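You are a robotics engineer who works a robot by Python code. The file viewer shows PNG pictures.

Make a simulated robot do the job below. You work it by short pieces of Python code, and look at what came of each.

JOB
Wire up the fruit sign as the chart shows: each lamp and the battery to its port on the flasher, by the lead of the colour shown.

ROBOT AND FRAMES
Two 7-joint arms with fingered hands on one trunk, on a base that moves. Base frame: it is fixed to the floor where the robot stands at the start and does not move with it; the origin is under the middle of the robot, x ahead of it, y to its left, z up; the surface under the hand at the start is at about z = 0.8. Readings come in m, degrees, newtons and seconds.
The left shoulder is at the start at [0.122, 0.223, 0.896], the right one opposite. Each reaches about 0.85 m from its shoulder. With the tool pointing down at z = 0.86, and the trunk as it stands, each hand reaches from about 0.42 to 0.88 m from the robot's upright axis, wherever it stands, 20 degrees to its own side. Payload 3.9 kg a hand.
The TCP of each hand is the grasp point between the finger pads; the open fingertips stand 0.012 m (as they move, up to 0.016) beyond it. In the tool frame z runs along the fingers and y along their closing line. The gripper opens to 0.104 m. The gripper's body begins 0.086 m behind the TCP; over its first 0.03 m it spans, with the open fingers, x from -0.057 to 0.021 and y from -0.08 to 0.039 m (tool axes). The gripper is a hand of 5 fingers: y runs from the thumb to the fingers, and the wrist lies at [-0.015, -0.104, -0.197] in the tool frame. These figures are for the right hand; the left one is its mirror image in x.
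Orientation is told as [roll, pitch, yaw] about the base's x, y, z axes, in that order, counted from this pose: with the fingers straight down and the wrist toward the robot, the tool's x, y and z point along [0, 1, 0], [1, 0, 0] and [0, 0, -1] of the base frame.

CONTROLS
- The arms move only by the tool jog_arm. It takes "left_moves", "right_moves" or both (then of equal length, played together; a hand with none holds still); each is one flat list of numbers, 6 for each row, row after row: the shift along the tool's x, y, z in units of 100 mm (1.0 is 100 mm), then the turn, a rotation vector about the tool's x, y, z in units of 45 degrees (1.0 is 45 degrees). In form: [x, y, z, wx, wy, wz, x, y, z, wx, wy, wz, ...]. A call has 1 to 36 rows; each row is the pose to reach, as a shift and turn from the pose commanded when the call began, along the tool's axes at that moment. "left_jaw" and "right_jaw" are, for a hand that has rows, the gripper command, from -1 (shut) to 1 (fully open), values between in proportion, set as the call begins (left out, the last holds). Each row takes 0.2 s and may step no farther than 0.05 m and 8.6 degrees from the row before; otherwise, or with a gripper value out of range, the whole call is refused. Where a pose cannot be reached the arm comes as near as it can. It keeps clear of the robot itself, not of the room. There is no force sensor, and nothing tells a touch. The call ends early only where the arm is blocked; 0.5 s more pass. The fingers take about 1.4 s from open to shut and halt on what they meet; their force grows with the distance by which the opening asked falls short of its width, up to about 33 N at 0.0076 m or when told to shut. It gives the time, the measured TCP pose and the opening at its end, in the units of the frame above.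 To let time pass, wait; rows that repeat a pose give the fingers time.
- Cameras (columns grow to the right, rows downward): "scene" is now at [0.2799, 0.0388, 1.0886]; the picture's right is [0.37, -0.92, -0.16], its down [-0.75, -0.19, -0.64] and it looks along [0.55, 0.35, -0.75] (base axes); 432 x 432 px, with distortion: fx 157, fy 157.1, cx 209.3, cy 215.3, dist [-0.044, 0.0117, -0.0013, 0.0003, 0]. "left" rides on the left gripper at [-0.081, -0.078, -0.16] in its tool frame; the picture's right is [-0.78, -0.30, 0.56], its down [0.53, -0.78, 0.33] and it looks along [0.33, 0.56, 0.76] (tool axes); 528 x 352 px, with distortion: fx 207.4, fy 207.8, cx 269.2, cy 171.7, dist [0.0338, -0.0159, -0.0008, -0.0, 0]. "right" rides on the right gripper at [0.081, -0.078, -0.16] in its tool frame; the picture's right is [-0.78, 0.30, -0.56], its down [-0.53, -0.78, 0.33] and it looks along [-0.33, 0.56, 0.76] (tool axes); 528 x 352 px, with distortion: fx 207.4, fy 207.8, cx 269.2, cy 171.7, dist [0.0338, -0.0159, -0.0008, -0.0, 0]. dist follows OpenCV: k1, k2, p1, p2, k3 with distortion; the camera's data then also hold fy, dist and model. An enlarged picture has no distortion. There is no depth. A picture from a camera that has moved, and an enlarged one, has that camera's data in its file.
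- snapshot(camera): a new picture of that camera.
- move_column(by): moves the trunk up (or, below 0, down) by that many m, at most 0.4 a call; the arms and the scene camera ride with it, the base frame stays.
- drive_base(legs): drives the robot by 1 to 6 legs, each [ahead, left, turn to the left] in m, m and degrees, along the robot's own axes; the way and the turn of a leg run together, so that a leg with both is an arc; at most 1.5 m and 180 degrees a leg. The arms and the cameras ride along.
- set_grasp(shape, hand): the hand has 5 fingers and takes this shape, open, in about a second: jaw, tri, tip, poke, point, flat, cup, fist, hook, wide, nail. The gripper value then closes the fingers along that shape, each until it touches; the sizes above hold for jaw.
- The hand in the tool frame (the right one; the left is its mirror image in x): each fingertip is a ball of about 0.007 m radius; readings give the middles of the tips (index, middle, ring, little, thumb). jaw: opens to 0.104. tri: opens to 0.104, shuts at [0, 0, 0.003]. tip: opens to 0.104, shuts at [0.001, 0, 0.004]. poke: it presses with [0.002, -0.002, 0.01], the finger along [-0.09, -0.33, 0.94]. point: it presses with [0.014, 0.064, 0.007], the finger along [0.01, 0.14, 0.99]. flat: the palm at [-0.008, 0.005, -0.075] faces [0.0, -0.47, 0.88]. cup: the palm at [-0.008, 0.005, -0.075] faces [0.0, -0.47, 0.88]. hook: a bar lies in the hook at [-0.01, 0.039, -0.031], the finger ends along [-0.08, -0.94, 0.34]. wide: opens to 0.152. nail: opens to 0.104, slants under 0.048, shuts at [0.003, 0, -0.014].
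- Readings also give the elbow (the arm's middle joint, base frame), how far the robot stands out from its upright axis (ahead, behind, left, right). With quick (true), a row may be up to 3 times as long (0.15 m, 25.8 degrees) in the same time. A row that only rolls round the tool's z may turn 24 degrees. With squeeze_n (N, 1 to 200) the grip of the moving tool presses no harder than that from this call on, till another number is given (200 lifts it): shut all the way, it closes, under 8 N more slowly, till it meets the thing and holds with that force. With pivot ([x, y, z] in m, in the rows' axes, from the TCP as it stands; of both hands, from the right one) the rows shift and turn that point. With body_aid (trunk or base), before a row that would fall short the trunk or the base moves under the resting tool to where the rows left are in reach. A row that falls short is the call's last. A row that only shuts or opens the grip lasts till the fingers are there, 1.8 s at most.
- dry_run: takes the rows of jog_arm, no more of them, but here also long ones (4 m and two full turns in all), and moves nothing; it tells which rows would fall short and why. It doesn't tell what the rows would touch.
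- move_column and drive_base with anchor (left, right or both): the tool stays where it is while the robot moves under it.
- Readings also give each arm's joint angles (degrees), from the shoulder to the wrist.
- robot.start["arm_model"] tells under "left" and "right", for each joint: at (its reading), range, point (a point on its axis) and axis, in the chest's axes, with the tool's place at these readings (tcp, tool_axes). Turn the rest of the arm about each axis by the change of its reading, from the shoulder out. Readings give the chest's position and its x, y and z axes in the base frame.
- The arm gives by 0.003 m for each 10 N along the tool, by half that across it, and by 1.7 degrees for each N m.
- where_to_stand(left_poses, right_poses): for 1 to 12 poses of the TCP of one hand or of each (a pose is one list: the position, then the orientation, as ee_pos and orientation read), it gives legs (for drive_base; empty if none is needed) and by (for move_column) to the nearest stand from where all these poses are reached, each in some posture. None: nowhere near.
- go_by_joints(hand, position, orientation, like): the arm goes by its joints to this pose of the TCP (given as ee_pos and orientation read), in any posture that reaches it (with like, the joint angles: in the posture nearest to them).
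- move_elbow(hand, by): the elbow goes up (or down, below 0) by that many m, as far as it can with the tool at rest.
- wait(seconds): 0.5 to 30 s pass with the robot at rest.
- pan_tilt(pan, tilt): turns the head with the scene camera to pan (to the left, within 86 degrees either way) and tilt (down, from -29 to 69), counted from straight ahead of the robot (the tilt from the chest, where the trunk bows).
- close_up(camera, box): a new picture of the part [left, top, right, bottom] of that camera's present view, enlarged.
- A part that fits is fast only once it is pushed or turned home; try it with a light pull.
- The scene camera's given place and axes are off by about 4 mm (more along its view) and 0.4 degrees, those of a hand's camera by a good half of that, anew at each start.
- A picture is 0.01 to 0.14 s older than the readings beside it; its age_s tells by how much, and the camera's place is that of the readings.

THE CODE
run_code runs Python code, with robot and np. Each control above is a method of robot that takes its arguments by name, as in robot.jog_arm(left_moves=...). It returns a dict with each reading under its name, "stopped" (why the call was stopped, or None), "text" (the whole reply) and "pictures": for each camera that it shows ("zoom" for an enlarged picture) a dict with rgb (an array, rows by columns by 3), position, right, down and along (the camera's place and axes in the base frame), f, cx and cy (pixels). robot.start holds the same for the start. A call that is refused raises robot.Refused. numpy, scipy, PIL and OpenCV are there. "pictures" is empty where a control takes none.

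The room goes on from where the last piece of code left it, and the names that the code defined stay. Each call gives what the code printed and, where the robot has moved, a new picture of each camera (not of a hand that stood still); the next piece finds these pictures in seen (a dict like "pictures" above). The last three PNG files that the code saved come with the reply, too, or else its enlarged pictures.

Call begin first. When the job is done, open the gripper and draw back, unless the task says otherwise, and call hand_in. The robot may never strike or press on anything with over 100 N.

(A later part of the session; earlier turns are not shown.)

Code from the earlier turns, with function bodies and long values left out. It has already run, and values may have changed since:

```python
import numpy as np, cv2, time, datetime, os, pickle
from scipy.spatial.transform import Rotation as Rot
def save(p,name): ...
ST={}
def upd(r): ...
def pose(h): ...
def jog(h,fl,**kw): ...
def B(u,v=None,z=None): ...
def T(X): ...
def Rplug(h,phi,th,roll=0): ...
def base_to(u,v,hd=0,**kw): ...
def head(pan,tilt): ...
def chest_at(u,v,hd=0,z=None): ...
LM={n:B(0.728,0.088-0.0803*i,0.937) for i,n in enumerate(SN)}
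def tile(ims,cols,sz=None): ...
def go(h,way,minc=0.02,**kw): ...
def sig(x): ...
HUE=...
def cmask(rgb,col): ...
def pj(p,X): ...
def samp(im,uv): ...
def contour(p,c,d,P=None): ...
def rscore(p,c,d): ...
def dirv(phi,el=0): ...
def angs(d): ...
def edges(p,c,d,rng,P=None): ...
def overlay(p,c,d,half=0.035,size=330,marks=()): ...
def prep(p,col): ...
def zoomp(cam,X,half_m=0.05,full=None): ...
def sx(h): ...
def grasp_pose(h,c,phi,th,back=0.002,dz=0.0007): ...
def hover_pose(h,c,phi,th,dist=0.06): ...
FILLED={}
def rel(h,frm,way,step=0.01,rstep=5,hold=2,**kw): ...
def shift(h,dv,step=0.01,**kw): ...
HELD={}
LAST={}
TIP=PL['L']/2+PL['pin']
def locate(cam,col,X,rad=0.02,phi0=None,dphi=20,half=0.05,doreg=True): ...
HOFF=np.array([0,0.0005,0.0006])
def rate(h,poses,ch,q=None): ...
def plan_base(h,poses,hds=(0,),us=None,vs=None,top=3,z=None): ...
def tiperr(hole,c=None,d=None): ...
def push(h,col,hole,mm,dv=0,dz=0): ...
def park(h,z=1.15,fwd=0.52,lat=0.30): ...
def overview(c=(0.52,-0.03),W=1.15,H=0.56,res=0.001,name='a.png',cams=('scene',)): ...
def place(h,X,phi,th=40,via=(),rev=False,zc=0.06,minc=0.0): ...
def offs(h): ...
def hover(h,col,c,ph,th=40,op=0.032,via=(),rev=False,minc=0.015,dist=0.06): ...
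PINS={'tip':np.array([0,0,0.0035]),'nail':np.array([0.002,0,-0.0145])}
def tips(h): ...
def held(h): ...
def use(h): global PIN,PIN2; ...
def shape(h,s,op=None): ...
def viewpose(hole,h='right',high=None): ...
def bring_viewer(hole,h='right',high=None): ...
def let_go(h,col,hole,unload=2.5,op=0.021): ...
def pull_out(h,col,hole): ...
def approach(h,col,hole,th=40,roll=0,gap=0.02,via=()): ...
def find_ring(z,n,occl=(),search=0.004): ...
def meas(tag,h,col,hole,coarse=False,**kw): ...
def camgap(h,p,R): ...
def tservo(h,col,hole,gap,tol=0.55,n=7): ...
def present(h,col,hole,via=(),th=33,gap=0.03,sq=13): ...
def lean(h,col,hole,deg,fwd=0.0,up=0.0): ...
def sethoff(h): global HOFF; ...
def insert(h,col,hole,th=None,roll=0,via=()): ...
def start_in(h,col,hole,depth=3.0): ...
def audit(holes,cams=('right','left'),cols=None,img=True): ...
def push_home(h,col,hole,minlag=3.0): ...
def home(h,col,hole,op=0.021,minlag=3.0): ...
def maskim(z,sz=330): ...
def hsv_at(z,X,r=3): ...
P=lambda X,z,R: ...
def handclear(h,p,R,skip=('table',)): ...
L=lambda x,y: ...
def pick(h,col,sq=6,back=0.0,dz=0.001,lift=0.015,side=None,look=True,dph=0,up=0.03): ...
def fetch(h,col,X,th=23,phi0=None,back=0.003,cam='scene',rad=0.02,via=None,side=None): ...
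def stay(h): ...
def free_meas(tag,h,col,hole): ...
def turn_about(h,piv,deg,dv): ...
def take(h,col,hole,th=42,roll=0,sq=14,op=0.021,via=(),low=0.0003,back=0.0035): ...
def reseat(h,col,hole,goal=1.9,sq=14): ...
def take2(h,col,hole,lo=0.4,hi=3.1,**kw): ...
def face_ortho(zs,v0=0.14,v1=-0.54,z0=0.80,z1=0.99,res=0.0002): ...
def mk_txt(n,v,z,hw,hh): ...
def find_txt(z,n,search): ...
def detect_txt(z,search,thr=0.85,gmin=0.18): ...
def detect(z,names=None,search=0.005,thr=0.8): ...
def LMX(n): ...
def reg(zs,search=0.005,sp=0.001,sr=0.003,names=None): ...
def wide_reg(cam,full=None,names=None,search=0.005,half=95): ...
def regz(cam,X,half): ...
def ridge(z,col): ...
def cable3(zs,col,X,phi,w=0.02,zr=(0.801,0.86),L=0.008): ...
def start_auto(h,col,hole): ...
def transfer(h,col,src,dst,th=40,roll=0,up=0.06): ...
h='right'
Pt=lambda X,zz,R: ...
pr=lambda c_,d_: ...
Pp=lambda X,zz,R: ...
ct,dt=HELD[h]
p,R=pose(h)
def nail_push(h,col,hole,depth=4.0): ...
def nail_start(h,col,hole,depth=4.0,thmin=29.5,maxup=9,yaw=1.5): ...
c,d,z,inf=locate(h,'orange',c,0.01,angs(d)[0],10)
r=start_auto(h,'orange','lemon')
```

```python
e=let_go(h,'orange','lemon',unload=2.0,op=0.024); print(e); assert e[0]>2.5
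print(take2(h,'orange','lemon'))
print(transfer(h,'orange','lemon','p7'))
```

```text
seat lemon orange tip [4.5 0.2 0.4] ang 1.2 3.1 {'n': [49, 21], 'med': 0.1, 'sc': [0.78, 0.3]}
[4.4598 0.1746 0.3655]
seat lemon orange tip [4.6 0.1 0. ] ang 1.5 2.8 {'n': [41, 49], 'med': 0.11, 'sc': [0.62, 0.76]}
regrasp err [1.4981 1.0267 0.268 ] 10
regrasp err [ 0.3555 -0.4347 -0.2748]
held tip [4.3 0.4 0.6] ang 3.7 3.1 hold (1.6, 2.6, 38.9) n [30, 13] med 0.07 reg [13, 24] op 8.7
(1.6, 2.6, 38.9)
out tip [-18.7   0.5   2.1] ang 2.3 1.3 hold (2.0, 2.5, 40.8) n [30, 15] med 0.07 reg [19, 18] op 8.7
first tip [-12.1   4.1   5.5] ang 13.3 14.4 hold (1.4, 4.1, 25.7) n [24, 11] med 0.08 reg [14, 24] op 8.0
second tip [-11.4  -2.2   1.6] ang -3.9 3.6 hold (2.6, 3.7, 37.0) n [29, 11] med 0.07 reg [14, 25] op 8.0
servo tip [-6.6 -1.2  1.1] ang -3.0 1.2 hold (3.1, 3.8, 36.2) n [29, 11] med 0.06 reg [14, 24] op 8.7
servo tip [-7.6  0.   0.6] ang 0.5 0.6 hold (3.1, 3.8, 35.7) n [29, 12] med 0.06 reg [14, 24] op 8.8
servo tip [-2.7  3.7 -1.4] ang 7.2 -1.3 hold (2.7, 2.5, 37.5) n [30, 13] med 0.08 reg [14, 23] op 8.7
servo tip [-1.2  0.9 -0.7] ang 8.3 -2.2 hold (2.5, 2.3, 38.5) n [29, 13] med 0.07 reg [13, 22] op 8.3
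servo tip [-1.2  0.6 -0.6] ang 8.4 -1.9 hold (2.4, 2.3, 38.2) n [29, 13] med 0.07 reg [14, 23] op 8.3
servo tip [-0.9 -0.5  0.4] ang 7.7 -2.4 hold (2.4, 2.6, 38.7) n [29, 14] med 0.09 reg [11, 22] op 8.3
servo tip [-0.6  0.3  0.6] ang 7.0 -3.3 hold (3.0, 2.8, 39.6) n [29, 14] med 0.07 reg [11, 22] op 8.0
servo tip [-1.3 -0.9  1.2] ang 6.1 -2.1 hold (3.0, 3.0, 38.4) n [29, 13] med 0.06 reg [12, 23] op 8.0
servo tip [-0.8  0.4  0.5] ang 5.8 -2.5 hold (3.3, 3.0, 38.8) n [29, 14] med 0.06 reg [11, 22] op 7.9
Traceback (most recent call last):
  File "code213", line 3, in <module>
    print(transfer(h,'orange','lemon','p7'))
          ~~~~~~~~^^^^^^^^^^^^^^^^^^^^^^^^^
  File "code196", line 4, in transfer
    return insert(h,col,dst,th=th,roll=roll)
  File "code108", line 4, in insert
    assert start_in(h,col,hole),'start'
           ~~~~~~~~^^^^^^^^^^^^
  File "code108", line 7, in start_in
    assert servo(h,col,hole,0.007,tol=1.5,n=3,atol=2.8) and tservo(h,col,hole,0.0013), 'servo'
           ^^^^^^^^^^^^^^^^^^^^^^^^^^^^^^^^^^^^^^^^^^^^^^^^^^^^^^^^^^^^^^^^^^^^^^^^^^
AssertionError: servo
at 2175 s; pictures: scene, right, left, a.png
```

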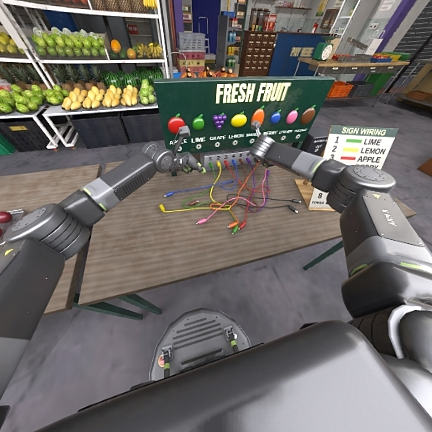

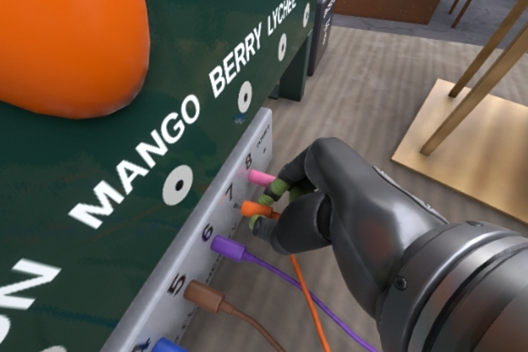

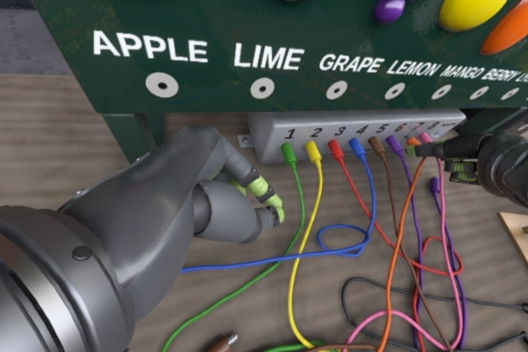

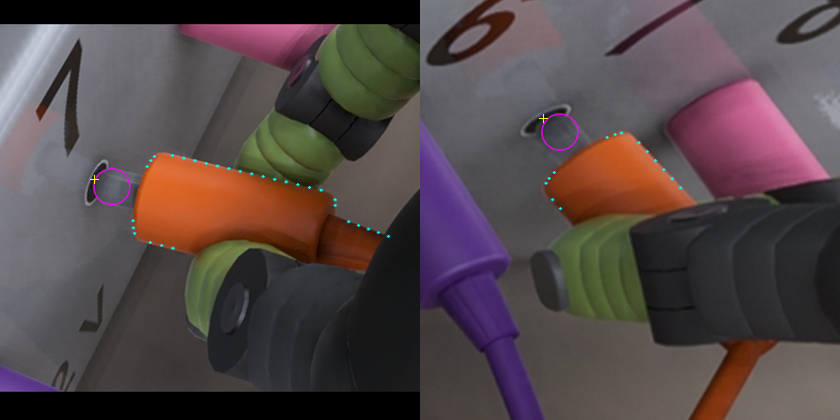

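```python
p,R=LAST['cur']; print('hand yaw',angs(R[:,0])[0],'lean',np.degrees(np.arccos(-R[2,2])),'roll',np.degrees(np.arcsin(R[2,1])),tips(h),HELD[h])
t=np.array(ST[h+'_fingertips']); print([T(p+R@x).round(4) for x in t])
save(tile([zoomp(cam,LM['p7']+B(-0.035,-0.012,0.005),0.055)['rgb'] for cam in('right','scene')],2),'a.png')
```

```text
hand yaw 4.476716736529988 lean 36.236158436987736 roll -0.30325793671888945 [  1.    8.9   3.4   1.2 -10.7   3.4] (array([ 0.0056, -0.0016,  0.0026]), array([ 0.7797, -0.0193,  0.6259]))
[array([ 0.7051, -0.2855,  0.8438]), array([ 0.6595, -0.279 ,  0.888 ]), array([ 0.6416, -0.2777,  0.884 ]), array([ 0.6294, -0.2772,  0.8819]), array([ 0.7036, -0.2659,  0.844 ])]
at 2175 s; pictures: a.png
```

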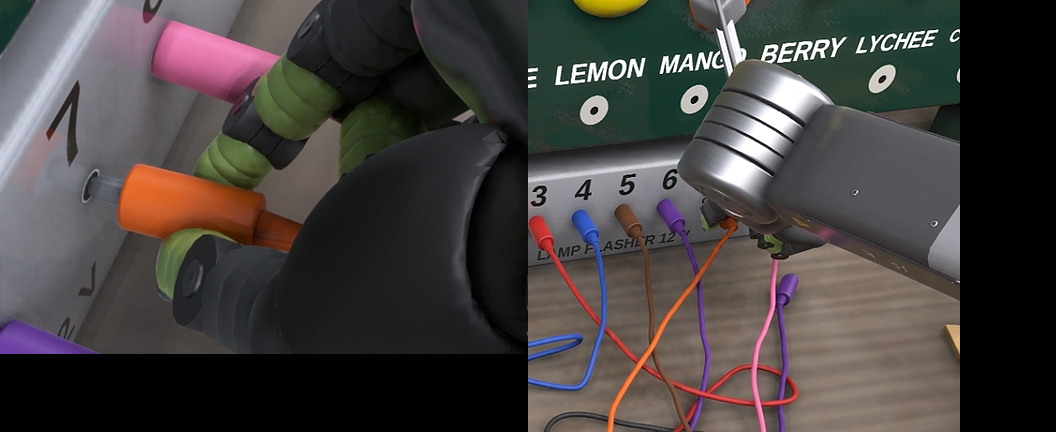

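```python
def turn_tip(h,col,hole,dyaw,dpitch,dv=(0,0,0)):
    p,R=LAST['cur']; piv=LAST['c']+LAST['d']*TIP; Rr=(Rot.from_rotvec([0,0,np.radians(dyaw)])*Rot.from_rotvec(B(0,-1,0)*np.radians(dpitch))).as_matrix()
    rel(h,(p,R),[(piv+Rr@(p-piv)+B(dv)/1000,Rr@R)],step=0.003,rstep=2); return meas('turn',h,col,hole)
def start_in2(h,col,hole,depth=3.0,omax=4.0):
    e=tiperr(hole); lag=0
    for i in range(14):
        yaw,pit=angs(LAST['d']); lat=np.hypot(e[1],e[2])
        if e[0]<0.6: st,cv,cz=(0.0 if lat>0.8 else 1.4),-0.6*e[1],-0.6*e[2]
        else: st,cv,cz=1.6,np.radians(yaw)*10,np.radians(pit-1.5)*10
        e2=push(h,col,hole,st,cv,cz); lag+=st-(e2[0]-e[0]); e=e2
        if e[0]>=depth: return True
        if lag>(3.5 if e[0]<1 else 6) or np.hypot(*angs(LAST['d']))>9 or offs(h)[0]>omax: break
    print('stalled, lag',lag); return e[0]>2.4
turn_tip(h,'orange','p7',-4.5,4,dv=(-0.7,0,0))
print(start_in2(h,'orange','p7'))
```

```text
turn tip [-2.2  0.6 -0.2] ang 1.9 1.6 hold (3.4, 3.1, 38.4) n [29, 13] med 0.06 reg [14, 23] op 7.9
push 1.4 tip [-0.8 -0.2 -0. ] ang 1.7 1.5 hold (3.2, 3.1, 38.4) n [29, 13] med 0.05 reg [12, 21] op 7.9
push 1.4 tip [-0.1  0.3  0.3] ang 3.0 2.4 hold (2.9, 2.6, 37.5) n [30, 13] med 0.04 reg [12, 21] op 7.9
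push 1.4 tip [0.9 0.3 0.4] ang 3.3 1.6 hold (3.3, 2.2, 38.3) n [30, 13] med 0.04 reg [11, 21] op 7.8
push 1.6 tip [1.7 0.2 0.2] ang 3.7 0.4 hold (4.0, 2.2, 39.4) n [29, 13] med 0.05 reg [11, 21] op 8.8
push 1.6 tip [2.3 0.2 0.1] ang 4.3 0.6 hold (4.1, 2.0, 39.1) n [30, 15] med 0.04 reg [11, 21] op 8.9
stalled, lag 2.9131357237769153
False
at 2181 s; pictures: scene, right, a.png
```

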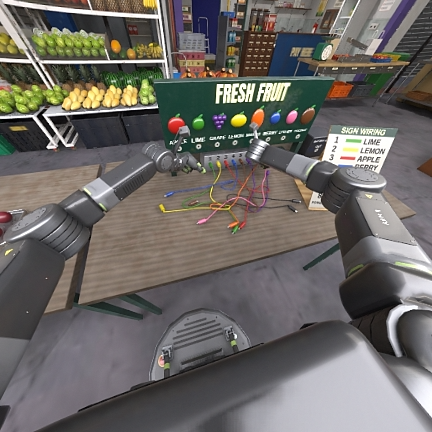

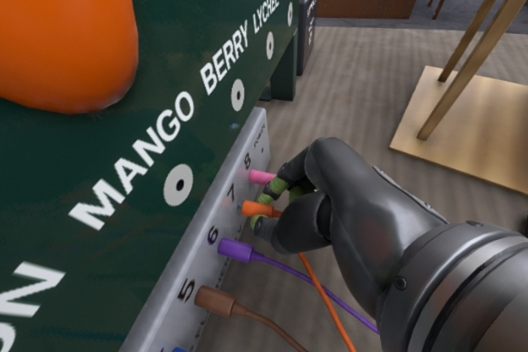

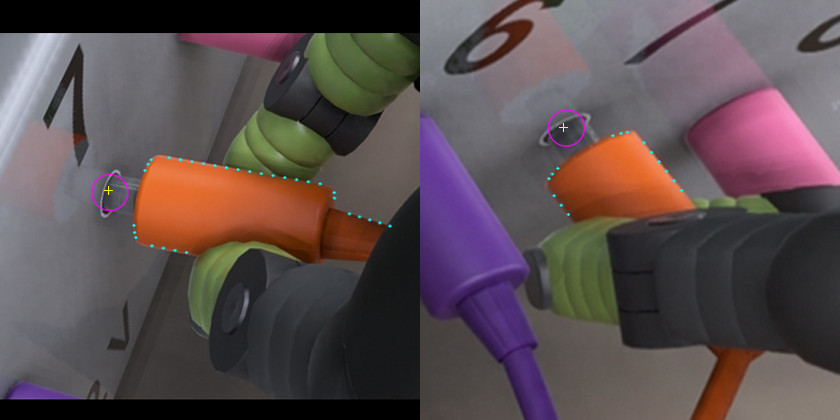

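```python
cur=LAST['cur']; rel(h,cur,[(cur[0]+B(3.3,0.9,0.2)/1000,cur[1])],step=0.004,hold=1)
try: meas('push',h,'orange','p7')
except RuntimeError as e: print(e)
print(tips(h))
```

```text
push tip [3.6 0.2 0.2] ang 5.2 1.7 hold (4.0, 1.5, 37.9) n [30, 13] med 0.05 reg [11, 21] op 8.8
[  2.2  10.    3.4  -1.  -10.4   2.4]
at 2181 s; pictures: scene, a.png
```

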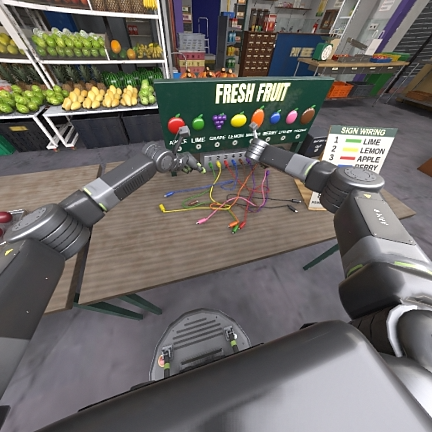

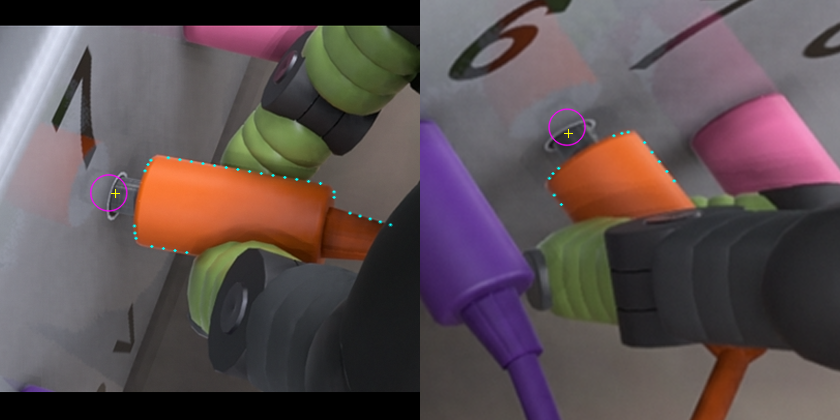

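```python
cur=LAST['cur']; rel(h,cur,[(cur[0]+B(4.0,1.6,0.3)/1000,cur[1])],step=0.004,hold=1)
meas('push',h,'orange','p7'); print(tips(h))
if held(h) and offs(h)[0]<4.8: print(home(h,'orange','p7'))
```

```text
push tip [5.  0.1 0.2] ang 3.2 2.8 hold (3.7, 0.0, 36.8) n [28, 13] med 0.06 reg [11, 21] op 8.4
[ 1.  10.5  4.3 -1.7 -9.2  2.1]
push 2.0 tip [5.  0.2 0.1] ang 2.4 -4.8 hold (8.6, -3.7, 44.2) n [26, 10] med 0.05 reg [9, 21] op 7.2
push 2.0 tip [4.9 0.4 0.2] ang 2.7 -4.5 hold (9.3, -4.9, 44.0) n [27, 9] med 0.05 reg [10, 21] op 7.1
push 2.0 tip [4.9 0.4 0.4] ang 2.5 -4.1 hold (10.8, -7.5, 43.6) n [24, 8] med 0.07 reg [8, 20] op 6.6
push 2.0 tip [5.  0.2 0.4] ang 1.7 -3.6 hold (12.1, -9.4, 43.1) n [23, 7] med 0.04 reg [8, 20] op 7.4
push 2.0 tip [ 5.1 -0.6 -0.6] ang -0.6 -4.8 hold (12.1, -11.2, 44.2) n [22, 6] med 0.05 reg [8, 20] op 7.3
push 2.0 tip [ 5.1 -0.5 -0.5] ang -0.3 -4.1 hold (12.6, -11.5, 43.5) n [22, 6] med 0.05 reg [8, 20] op 7.4
stalled 11.851863730350738
lag 11.9
seat p7 orange tip [ 4.6 -0.3 -0.3] ang -2.4 -4.0 {'n': [37, 24], 'med': 0.102, 'sc': [0.58, 0.38]}
False
at 2193 s; pictures: scene, right, a.png
```

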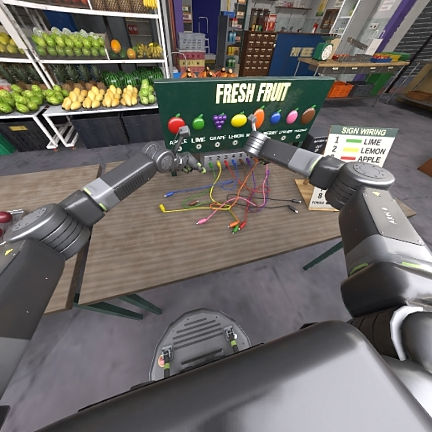

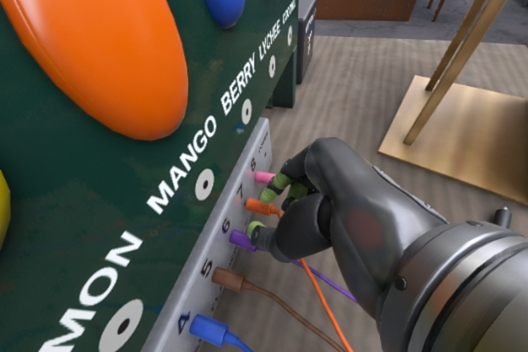

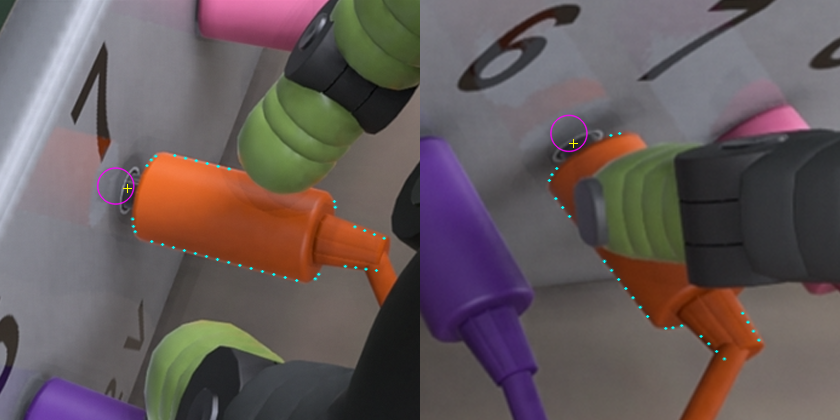

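```python
def push_home(h,col,hole,minlag=3.0):
    e=tiperr(hole); lag=0; extra=0
    for i in range(14):
        yaw,pit=angs(LAST['d']); st=0.5 if (i==0 and abs(pit)>3) else 2.0 if e[0]<8 else 1.5; flush=e[0]>8.5
        e2=push(h,col,hole,st,np.radians(yaw)*24*0.6,np.radians(pit)*24*0.5); lag+=st-(e2[0]-e[0]); e=e2; extra+=flush
        if e[0]>8.5 and extra>=1 and lag>minlag: break
        if lag>10 or np.hypot(*angs(LAST['d']))>9 or offs(h)[0]>5.0 or offs(h)[1]<-3: print('stalled',lag); break
    LAST['lag']=lag; print('lag',round(lag,1)); return e[0]>8.5
def home(h,col,hole,op=0.021,minlag=3.0):
    ok=push_home(h,col,hole,minlag); e=let_go(h,col,hole,unload=float(np.clip(LAST['lag']*0.3,0.3,1.5)),op=op)
    if e[0]>8.7 and np.hypot(*angs(LAST['d']))<2: FILLED[hole]=col; print('SEATED',hole,col); return True
    return False
shift(h,B(-0.004,0,0.012),0.006)
print(take2(h,'orange','p7',lo=0.2,hi=2.8,low=0.0003)); print(home(h,'orange','p7'))
```

```text
seat p7 orange tip [ 4.8  0.  -0.1] ang -1.3 -3.0 {'n': [45, 43], 'med': 0.095, 'sc': [0.69, 0.64]}
regrasp err [ 0.0301 -0.6548  0.2347] 11
held tip [4.6 0.3 0.1] ang 0.8 -2.6 hold (0.2, 3.3, 44.2) n [30, 13] med 0.06 reg [11, 21] op 10.4
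(0.2, 3.3, 44.2)
push 2.0 tip [ 4.6  0.3 -0. ] ang 0.7 -3.1 hold (0.3, 2.8, 44.7) n [29, 13] med 0.06 reg [12, 21] op 10.9
push 2.0 tip [4.6 0.3 0.1] ang 0.8 -2.2 hold (0.3, 2.4, 43.8) n [29, 13] med 0.06 reg [11, 21] op 11.2
push 2.0 tip [4.8 0.3 0.1] ang 3.0 -1.2 hold (0.1, 1.6, 42.9) n [29, 13] med 0.06 reg [11, 21] op 11.3
push 2.0 tip [ 8.6  0.4 -0. ] ang 1.7 -1.5 hold (0.7, 2.5, 43.2) n [29, 12] med 0.08 reg [11, 21] op 11.0
push 1.5 tip [8.7 0.5 0.2] ang 2.2 -0.6 hold (0.7, 2.6, 42.3) n [28, 12] med 0.09 reg [11, 21] op 10.9
lag 5.4
seat p7 orange tip [ 8.9  0.  -0.1] ang -0.0 -0.0 {'n': [45, 40], 'med': 0.096, 'sc': [0.69, 0.63]}
SEATED p7 orange
True
at 2210 s; pictures: scene, right, a.png
```

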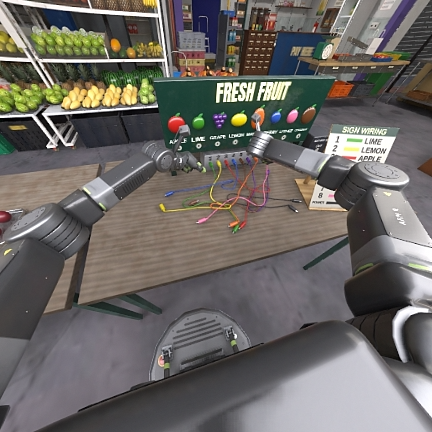

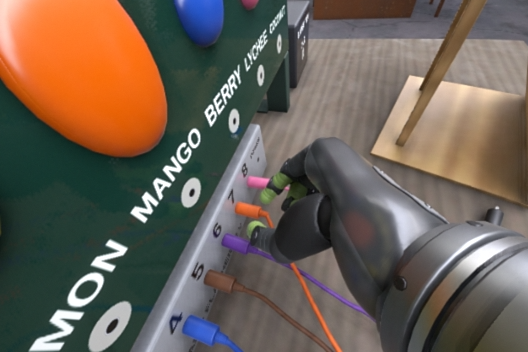

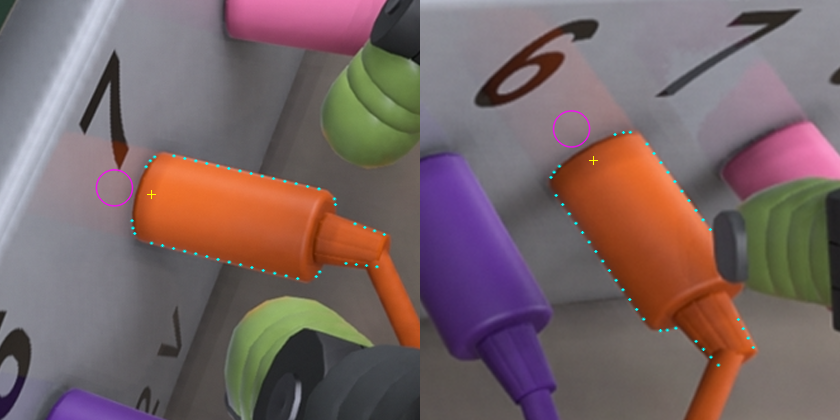

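```python
shift(h,B(-0.03,0,0.03),0.015); park('right'); park('left',z=1.17)
base_to(-0.05,-0.1,0); head(0,48)
overview(c=(0.53,-0.06),W=0.92,H=0.5,res=0.0008);
```

```text
at 2224 s; pictures: scene, right, left, a.png
```

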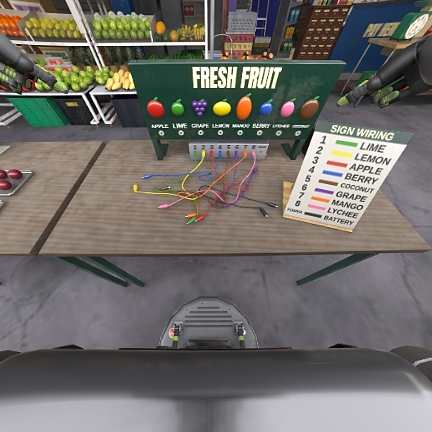

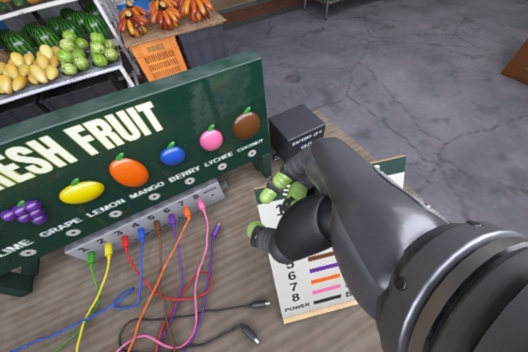

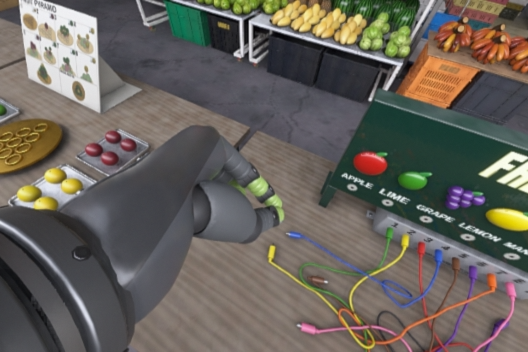

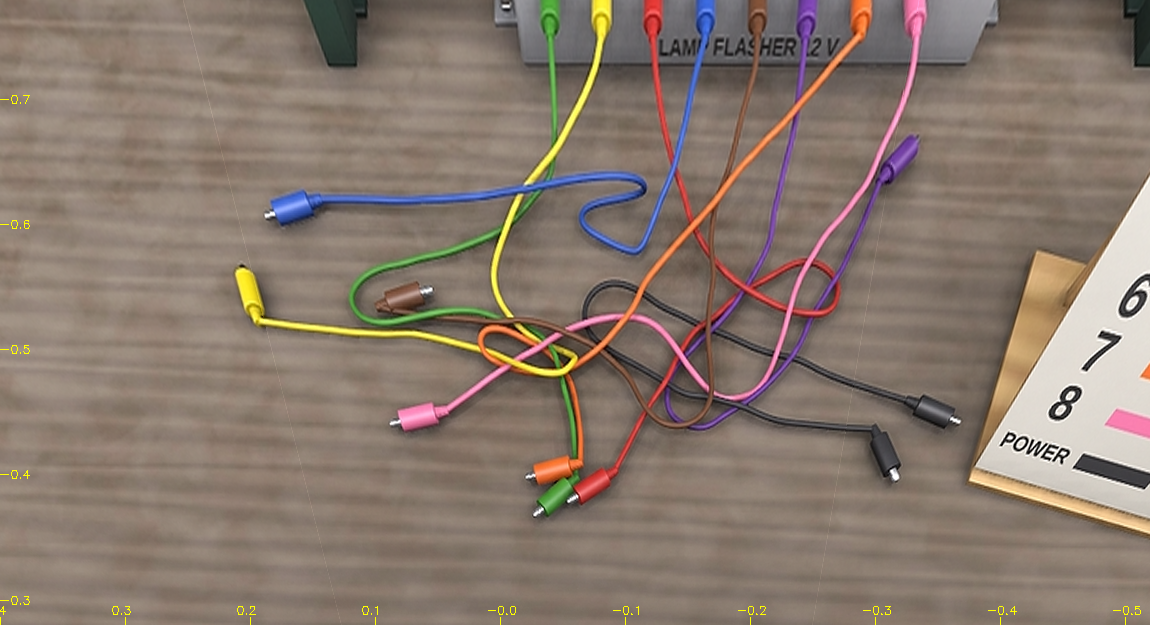

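```python
h='left'; PIN=PINS['nail']*sx(h)
c,d,z,inf=locate('scene','black',B(0.45,-0.345,0.807),0.015,-115,doreg=False); ph=angs(d)[0]
save(np.hstack([overlay(z,c,d,0.05,330),maskim(z)]),'a.png'); print([hsv_at(z,c+dirv(ph+90)*t+[0,0,0.002]) for t in (-0.014,-0.005,0,0.005,0.014)])
print(handclear(h,*grasp_pose(h,c,ph,23)),handclear(h,*hover_pose(h,c,ph,23,0.045)))
plan_base(h,[hover_pose(h,c,ph,23),grasp_pose(h,c,ph,23)],us=[-0.04,-0.1,-0.16],vs=[-0.6,-0.5,-0.4,-0.3],top=4)
for s in ('grape','mango'):
    R=Rplug(h,0,30); pl=(LM[s]-dirv(0)*0.024-R@PIN,R); print(s,handclear(h,*pl),'viewer',handclear('right',*viewpose(s,h,True)))
    plan_base(h,[pl],us=[-0.02],vs=[-0.5,-0.4,-0.3,-0.2],top=2); plan_base('right',[viewpose(s,h,True)],us=[-0.02],vs=[-0.5,-0.4,-0.3,-0.2],top=4)
```

```text
locate scene black [ 0.4495 -0.3456] -114.2 {'n': [28], 'med': 0.082, 'sc': [0.66], 'blob': 1, 'reg': 0}
[array([25.33,  0.14,  0.31], dtype=float32), array([274.47,   0.04,   0.31], dtype=float32), array([252.68,   0.04,   0.47], dtype=float32), array([196.37,   0.07,   0.28], dtype=float32), array([27.32,  0.19,  0.49], dtype=float32)]
(0.057, 'palm', 'plate') (0.082, 'palm', 'plate')
  base (np.float64(2.35), (-0.056, -0.099, -0.4), 17, (0.104, 'fore', 'chart'), array([ 95.,   1., -96.,  83.,  60., -49.,  79.]))
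  base (np.float64(2.3), (-0.04, -0.3, 0.0), 33, (0.104, 'fore', 'chart'), array([ 93.,  36., -94., 111.,  61., -47.,  70.]))
  base (np.float64(2.3), (-0.1, -0.3, 0.0), 42, (0.104, 'fore', 'chart'), array([ 93.,  31., -93.,  97.,  71., -44.,  56.]))
  base (np.float64(2.28), (-0.16, -0.3, 0.0), 31, (0.104, 'fore', 'chart'), array([ 92.,  26., -90.,  81.,  81., -44.,  41.]))
grape (0.001, 'cam', 'sign') viewer (0.025, 'palm', 'lamps')
  base (np.float64(2.09), (-0.02, -0.4, 0.0), 23, (0.062, 'fore', 'lamps'), array([102.,  27., -97.,  58.,  50., -86., 133.]))
  base (np.float64(2.06), (-0.02, -0.3, 0.0), 20, (0.062, 'fore', 'lamps'), array([102.,  16., -99.,  54.,  52., -91., 139.]))
  base (np.float64(1.72), (-0.02, -0.2, 0.0), 25, (0.039, 'fore', 'chart'), array([ 106.,   34.,  -81.,   61.,  -72.,   64., -138.]))
  base (np.float64(1.48), (-0.02, -0.3, 0.0), 25, (0.029, 'fore', 'chart'), array([ 107.,   24.,  -83.,   61.,  -77.,   60., -127.]))
  base (np.float64(1.44), (-0.056, -0.099, -0.4), 8, (0.047, 'fore', 'chart'), array([ 106.,   29.,  -78.,   33.,  -67.,   74., -161.]))
  base (np.float64(1.35), (-0.02, -0.4, 0.0), 20, (0.029, 'fore', 'chart'), array([ 107.,   11.,  -83.,   54.,  -81.,   58., -120.]))
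mango (0.001, 'cam', 'sign') viewer (0.025, 'palm', 'lamps')
  base (np.float64(1.64), (-0.02, -0.5, 0.0), 22, (0.043, 'fore', 'chart'), array([102.,  20., -98.,  56.,  51., -89., 137.]))
  base (np.float64(1.43), (-0.02, -0.4, 0.0), 16, (0.043, 'fore', 'chart'), array([102.,   6., -99.,  47.,  54., -92., 141.]))
  base (np.float64(1.72), (-0.02, -0.5, 0.0), 24, (0.046, 'fore', 'chart'), array([ 107.,   20.,  -83.,   59.,  -79.,   59., -124.]))
  base (np.float64(1.44), (-0.02, -0.3, 0.0), 22, (0.027, 'fore', 'chart'), array([ 106.,   39.,  -80.,   57.,  -69.,   68., -146.]))
  base (np.float64(1.41), (-0.02, -0.4, 0.0), 25, (0.028, 'fore', 'chart'), array([ 106.,   31.,  -82.,   62.,  -74.,   62., -133.]))
  base (np.float64(0.86), (-0.02, -0.2, 0.0), 11, (0.021, 'fore', 'chart'), array([ 106.,   42.,  -78.,   44.,  -65.,   76., -161.]))
at 2224 s; pictures: a.png
```

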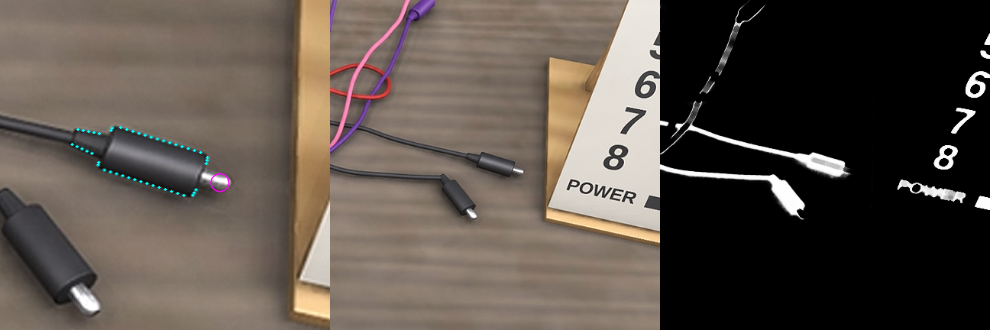

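```python
for ph2,th2 in [(-35,35),(-35,40),(-45,35),(-45,40)]:
    gp=grasp_pose(h,B(0.555,-0.325,0.807),ph2,th2,dz=0.003); print(ph2,th2,handclear(h,*gp),handclear(h,gp[0]+[0,0,0.06],gp[1]),handclear(h,*hover_pose(h,B(0.555,-0.325,0.807),ph2,th2)), rate(h,[gp],chest_at(-0.06,-0.28,0))[:2])
base_to(-0.06,-0.28,0); head(5,48)
assert fetch(h,'black',B(0.4495,-0.3456,0.807),phi0=-114,rad=0.012,th=33,via=[(B(0.46,-0.2,1.02),Rplug(h,-100,30)),(B(0.455,-0.29,0.92),Rplug(h,-114,33))])
```

```text
-35 35 (0.001, 'cam', 'chart') (0.011, 'cam', 'chart') (0.04, 'cam', 'chart') (np.float64(24.46377927831665), (0.038, 'fore', 'chart'))
-35 40 (0.006, 'cam', 'chart') (0.021, 'cam', 'chart') (0.046, 'palm', 'chart') (np.float64(22.62661900415108), (0.042, 'fore', 'chart'))
-45 35 (0.01, 'cam', 'chart') (0.02, 'cam', 'chart') (0.051, 'cam', 'chart') (np.float64(31.744159092784997), (0.045, 'fore', 'chart'))
-45 40 (0.017, 'cam', 'chart') (0.03, 'cam', 'chart') (0.061, 'wrist2', 'chart') (np.float64(29.880924107764656), (0.048, 'fore', 'chart'))
locate scene black [ 0.4495 -0.3453] -113.8 {'n': [34], 'med': 0.088, 'sc': [0.68], 'blob': 1, 'reg': 0}
locate left black [ 0.4485 -0.3452] -114.5 {'n': [25], 'med': 0.057, 'sc': [0.51], 'blob': 1, 'reg': 6}
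Traceback (most recent call last):
  File "code221", line 4, in <module>
    assert fetch(h,'black',B(0.4495,-0.3456,0.807),phi0=-114,rad=0.012,th=33,via=[(B(0.46,-0.2,1.02),Rplug(h,-100,30)),(B(0.455,-0.29,0.92),Rplug(h,-114,33))])
           ~~~~~^^^^^^^^^^^^^^^^^^^^^^^^^^^^^^^^^^^^^^^^^^^^^^^^^^^^^^^^^^^^^^^^^^^^^^^^^^^^^^^^^^^^^^^^^^^^^^^^^^^^^^^^^^^^^^^^^^^^^^^^^^^^^^^^^^^^^^^^^^^^^^^
  File "code156", line 4, in fetch
    ok=nail_pick(h,col,c,phi0=ph,cam='none',th=th,back=back,side=side,via=[(c+B(-0.02,0,0.14),Rplug(h,ph,th))] if via is None else via)
AssertionError: hover fit
at 2236 s; pictures: scene, right, left, a.png
```

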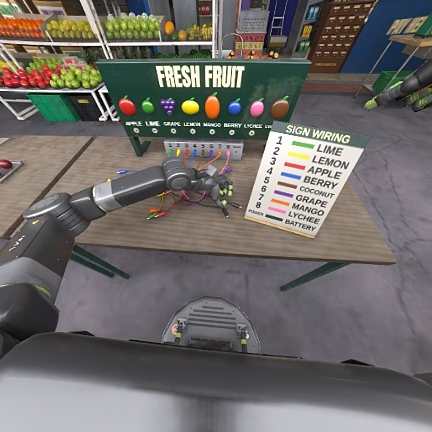

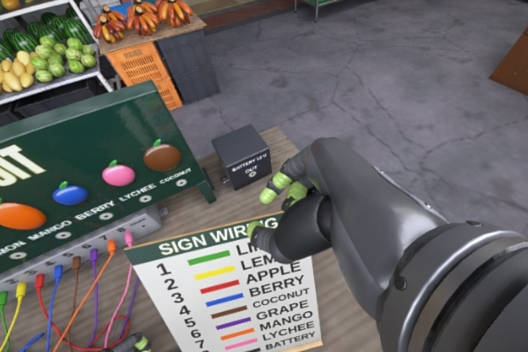

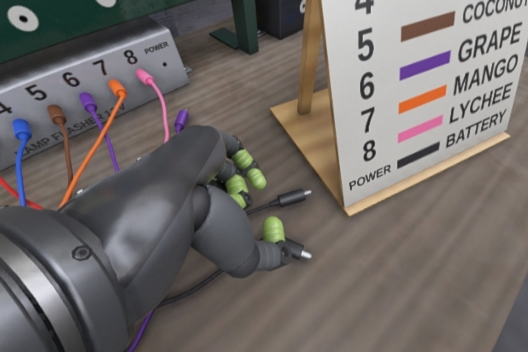

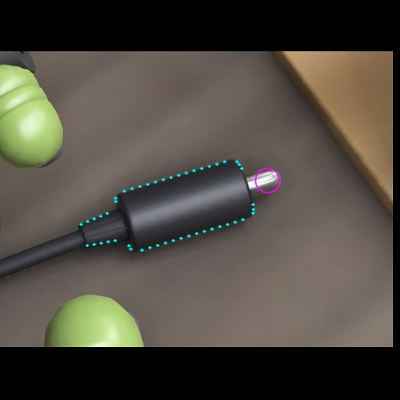

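```python
z=LAST['z']; c=LAST['c']; print([hsv_at(z,c+dirv(ph+90)*t+[0,0,0.0]) for t in (-0.010,-0.008,-0.006,-0.003,0,0.003,0.006,0.008,0.01)])
assert pick(h,'black',sq=8,dz=0.0003,back=0.002,lift=0.02); jog(h,[0]*18,jaw=-1,squeeze_n=12); p,R=pose(h)
c,d=place(h,B(0.56,-0.32,0.807),-40,th=38,via=[(p+B(0.0,0.03,0.04),R),(B(0.54,-0.29,0.88),Rplug(h,-60,38))],minc=0.008)
save(np.hstack([overlay(LAST['z'],c,d,0.05,330),maskim(prep(zoomp(h,c,0.05),'black'))[:330] if 0 else np.zeros((330,10,3),np.uint8)]),'b.png')
```

```text
[array([13.89,  0.1 ,  0.31], dtype=float32), array([18.62,  0.11,  0.21], dtype=float32), array([271.43,   0.05,   0.15], dtype=float32), array([241.04,   0.07,   0.27], dtype=float32), array([232.84,   0.08,   0.55], dtype=float32), array([235.25,   0.09,   0.32], dtype=float32), array([250.82,   0.08,   0.18], dtype=float32), array([40.28,  0.11,  0.28], dtype=float32), array([24.26,  0.14,  0.36], dtype=float32)]
locate left black [ 0.4479 -0.3454] -118.1 {'n': [9], 'med': 0.095, 'sc': [0.22], 'blob': 1, 'reg': 3}
picked 0.0072 [ -4.8  10.3 -13.1  -2.9 -14.5 -14.5]
locate left black [ 0.552  -0.3327] 137.3 {'n': [26], 'med': 0.052, 'sc': [0.5], 'blob': 1, 'reg': 12}
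at 2255 s; pictures: scene, left, a.png, b.png
```

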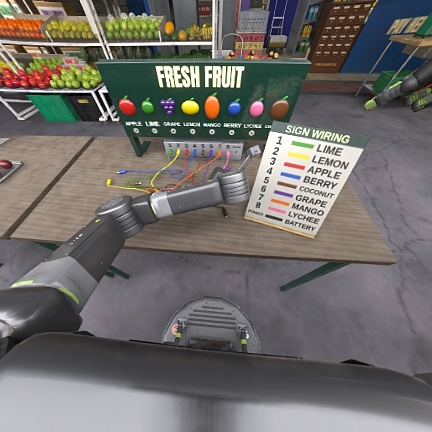

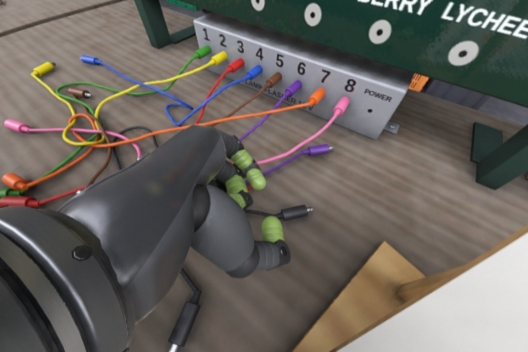

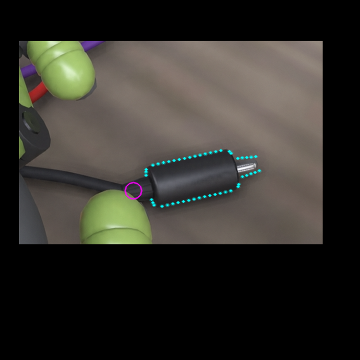

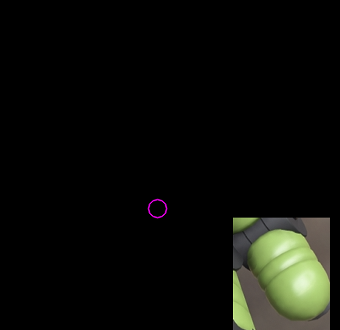

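```python
shift('left',B(-0.03,0.08,0.05),0.02); park('left',z=1.17)
h='right'; PIN=PINS['nail']; X=c.copy(); 
b=plan_base(h,[hover_pose(h,X,-40,24),grasp_pose(h,X,-40,24)],us=[-0.02],vs=[0.0,0.1,0.15,0.2],top=4); print(handclear(h,*grasp_pose(h,X,-40,24)),handclear(h,*hover_pose(h,X,-40,24,0.045)))
base_to(-0.02,0.15,0); head(-20,45); shape(h,'nail',0.028); sethoff(h)
hover(h,'black',X,-43,th=24,dist=0.045,minc=0.008,op=0.028,via=[(B(0.53,-0.24,1.02),Rplug(h,-20,28))])
z=LAST['z']; c=LAST['c']; ph=angs(LAST['d'])[0]
def rgb_at(z,X,r=2):
    u,v=pj(z,X).round().astype(int); return z['rgb'][v-r:v+r+1,u-r:u+r+1].reshape(-1,3).mean(0).round().astype(int).tolist()
print([rgb_at(z,c+dirv(ph+90)*t) for t in (-0.012,-0.0085,-0.006,-0.003,0,0.003,0.006,0.0085,0.012)])
save(np.hstack([overlay(z,c,LAST['d'],0.04,330),cv2.copyMakeBorder(maskim(z),0,330-maskim(z).shape[0],0,0,0)]),'a.png')
```

```text
base (np.float64(1.91), (-0.02, 0.2, 0.0), 17, (0.11, 'fore', 'chart'), array([ 105.,   46., -115.,   69., -114.,   98.,  -19.]))
  base (np.float64(1.82), (-0.02, 0.15, 0.0), 14, (0.1, 'fore', 'chart'), array([ 106.,   42., -117.,   72., -110.,  101.,  -12.]))
  base (np.float64(1.76), (-0.02, 0.1, 0.0), 12, (0.09, 'fore', 'chart'), array([ 107.,   37., -118.,   74., -105.,  103.,   -7.]))
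  base (np.float64(1.71), (-0.02, 0.0, 0.0), 10, (0.071, 'fore', 'chart'), array([ 108.,   25., -120.,   74.,  -96.,  105.,    3.]))
(0.072, 'cam', 'lamps') (0.078, 'cam', 'lamps')
locate right black [ 0.5514 -0.3328] -41.8 {'n': [25], 'med': 0.058, 'sc': [0.4], 'blob': 1, 'reg': 0}
[[106, 97, 90], [85, 79, 75], [68, 67, 71], [108, 110, 119], [51, 52, 57], [32, 32, 35], [24, 22, 22], [27, 25, 24], [60, 54, 52]]
at 2273 s; pictures: scene, right, left, a.png
```

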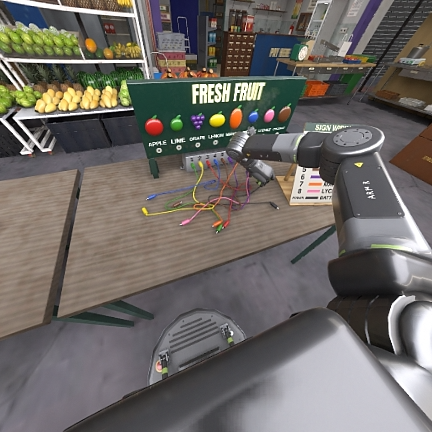

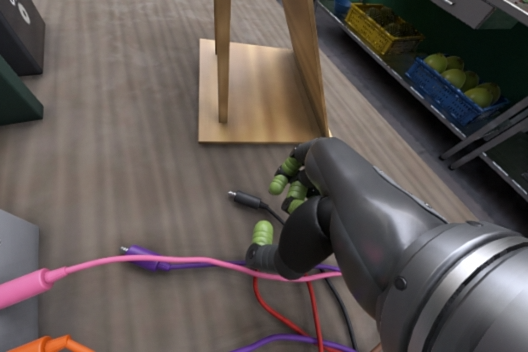

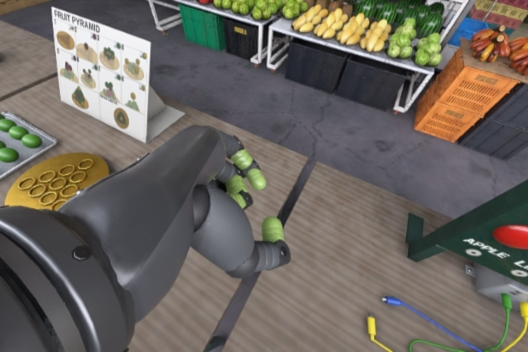

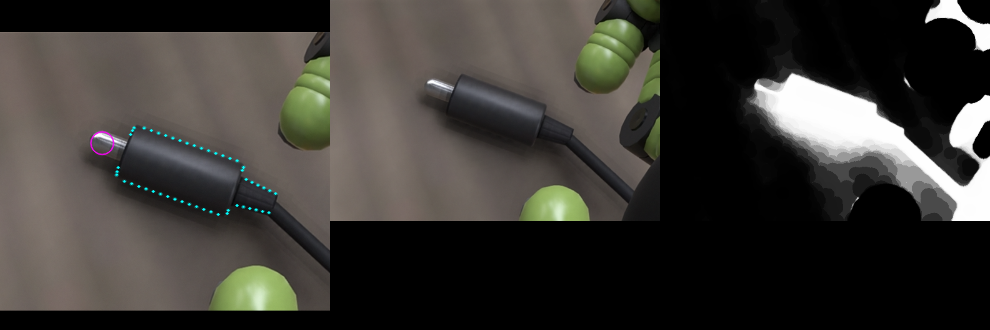

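```python
_cm1=cmask if '_cm1' not in globals() else _cm1
BV=[0.6]
def cmask(rgb,col):
    if col!='black': return _cm1(rgb,col)
    f=cv2.GaussianBlur(rgb.astype(np.float32),(0,0),1.0); m=f.mean(2)+4; q=(f[...,0]-f[...,2])/m; g=(f[...,1]-(f[...,0]+f[...,2])/2)/m
    return (sig((0.06-q)/0.012)*sig((q+0.3)/0.03)*sig((BV[0]-f.max(2)/255)/0.015)*sig((0.09-np.abs(g))/0.015)).astype(np.float32)
c,d,z,inf=locate(h,'black',c,0.01,ph,10); LAST.update(c=c,d=d,z=z); mi=maskim(z)
assert inf['n'][0]>30
assert pick(h,'black',sq=8,dz=0.0003,back=0.0045,lift=0.02); jog(h,[0]*18,jaw=-1,squeeze_n=12); save(mi,'b.png')
use(h); ct,dt=HELD[h]; R=Rplug(h,0,33); p=LM['lemon']-dirv(0)*0.03-R@(ct+dt*TIP)
go(h,[(B(0.57,-0.29,0.92),Rplug(h,-25,28)),(p+B(-0.01,0,0.035),R),(p,R)],step=0.015,rstep=4,minc=0.005); print(held(h)); bring_viewer('lemon',h); upd(robot.wait(seconds=0.5))
BV[0]=0.4; p,R=pose(h); zs=[prep(zoomp(cam,p+R@ct,0.035),'black') for cam in('right','left')]; save(tile([maskim(z,440) for z in zs],1),'c.png')
```

```text
locate right black [ 0.5512 -0.3327] -42.0 {'n': [41], 'med': 0.124, 'sc': [0.72], 'blob': 1, 'reg': 0}
locate right black [ 0.5524 -0.3326] -41.9 {'n': [30], 'med': 0.094, 'sc': [0.51], 'blob': 1, 'reg': 0}
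picked 0.0073 [  3.9  11.1 -13.5   2.9 -12.9 -15. ]
True
at 2290 s; pictures: scene, right, left, a.png, b.png, c.png
```

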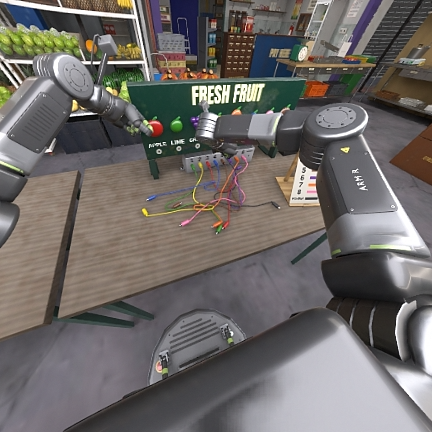

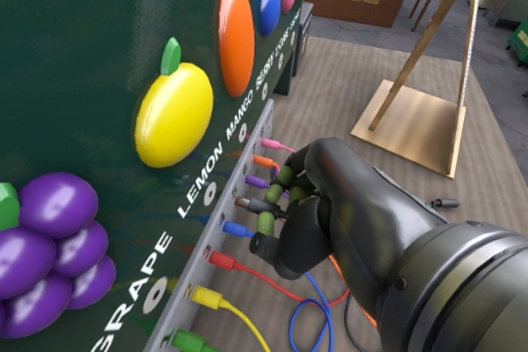

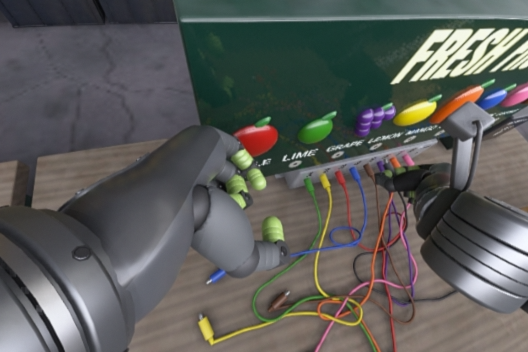

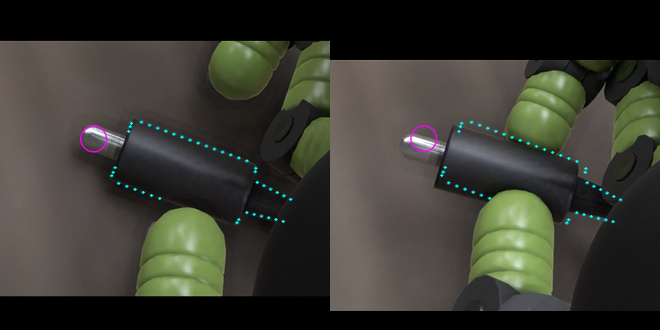

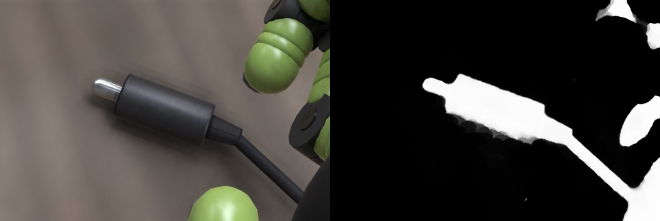

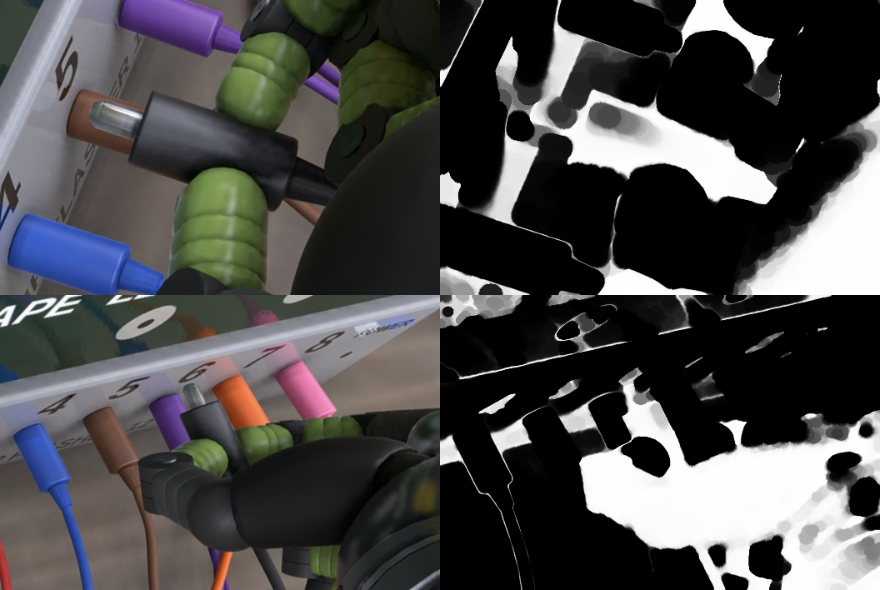

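```python
if '_ed1' not in globals(): _ed1,_rs1,_pr1=edges,rscore,prep
INHAND=[True]
def prep(p,col):
    p=_pr1(p,col); p['black']=(col=='black' and INHAND[0]); return p
def chroma(C): return (C.max(-1)-C.min(-1))/(C.max(-1)+12)
def bcontrast(I,O):
    mI,mO=I.mean(-1),O.mean(-1); pol=np.where((mO>mI)|(chroma(O)>chroma(I)+0.1),1,0.15)
    return np.minimum(np.linalg.norm(O-I,axis=-1)/(14+0.35*mI),1.6)*sig((0.17-chroma(I))/0.025)*sig((125-mI)/10)*pol
def rscore(p,c,d):
    if not p.get('black'): return _rs1(p,c,d)
    S,O,N,K=contour(p,c,d); X=c+S[:,None]*d+O
    if len(S)==0: return 0
    return float(np.minimum(bcontrast(samp(p['G'],pj(p,X-N*0.0014)),samp(p['G'],pj(p,X+N*0.0014))),1).sum())/70
def edges(p,c,d,rng,P=None):
    if not p.get('black'): return _ed1(p,c,d,rng,P)
    S,O,N,K=contour(p,c,d,P)
    if len(S)==0: return S,O,N,K,np.zeros((0,2)),np.zeros((0,2))
    X=c+S[:,None]*d+O; st=0.0001; n=int(rng/st)+12; t=np.arange(-n,n+1)*st
    C=samp(p['G'],pj(p,X[:,None]+t[None,:,None]*N[:,None])); cs=np.cumsum(np.pad(C,((0,0),(1,0),(0,0))),1); idx=np.arange(12,2*n-11)
    I=(cs[:,idx-1]-cs[:,idx-6])/5; Ou=(cs[:,idx+7]-cs[:,idx+2])/5; step=bcontrast(I,Ou)+0.002*np.linalg.norm(Ou-I,axis=-1)*(bcontrast(I,Ou)>0.4)
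    sc=step*np.exp(-0.5*(t[idx]/rng)**2); j=idx[sc.argmax(1)]; ok=step[np.arange(len(S)),sc.argmax(1)]>0.5
    g=np.zeros(C.shape[:2]); g[:,2:-2]=np.linalg.norm(C[:,4:]-C[:,:-4],axis=2); tt=np.zeros(len(S))
    for i in range(len(S)):
        gg=g[i,j[i]-5:j[i]+6]**3; tt[i]=(gg*t[j[i]-5:j[i]+6]).sum()/max(1e-9,gg.sum())
    E=pj(p,X+tt[:,None]*N); tg=np.cross(N,X-p['position']); tg/=np.linalg.norm(tg,axis=1)[:,None]
    ti=pj(p,X+tg*1e-3)-pj(p,X); ni=np.stack([ti[:,1],-ti[:,0]],1); ni/=np.linalg.norm(ni,axis=1)[:,None]
    ni=ni/np.abs(((pj(p,X+N*1e-3)-pj(p,X))*ni).sum(1))[:,None]
    return S[ok],O[ok],N[ok],K[ok],E[ok],ni[ok]
meas('first',h,'black','lemon',coarse=True); meas('second',h,'black','lemon'); meas('third',h,'black','lemon')
```

```text
first tip [-27.9  -2.2   0.8] ang 1.5 8.8 hold (-1.3, 4.7, 24.3) n [35, 21] med 0.08 reg [15, 21] op 6.3
second tip [-27.8  -2.3   0.6] ang 1.4 8.7 hold (-1.4, 4.7, 24.4) n [35, 20] med 0.10 reg [15, 21] op 6.3
third tip [-27.8  -2.2   0.6] ang 1.6 8.8 hold (-1.4, 4.8, 24.3) n [35, 20] med 0.08 reg [15, 21] op 6.3
at 2290 s; pictures: a.png
```

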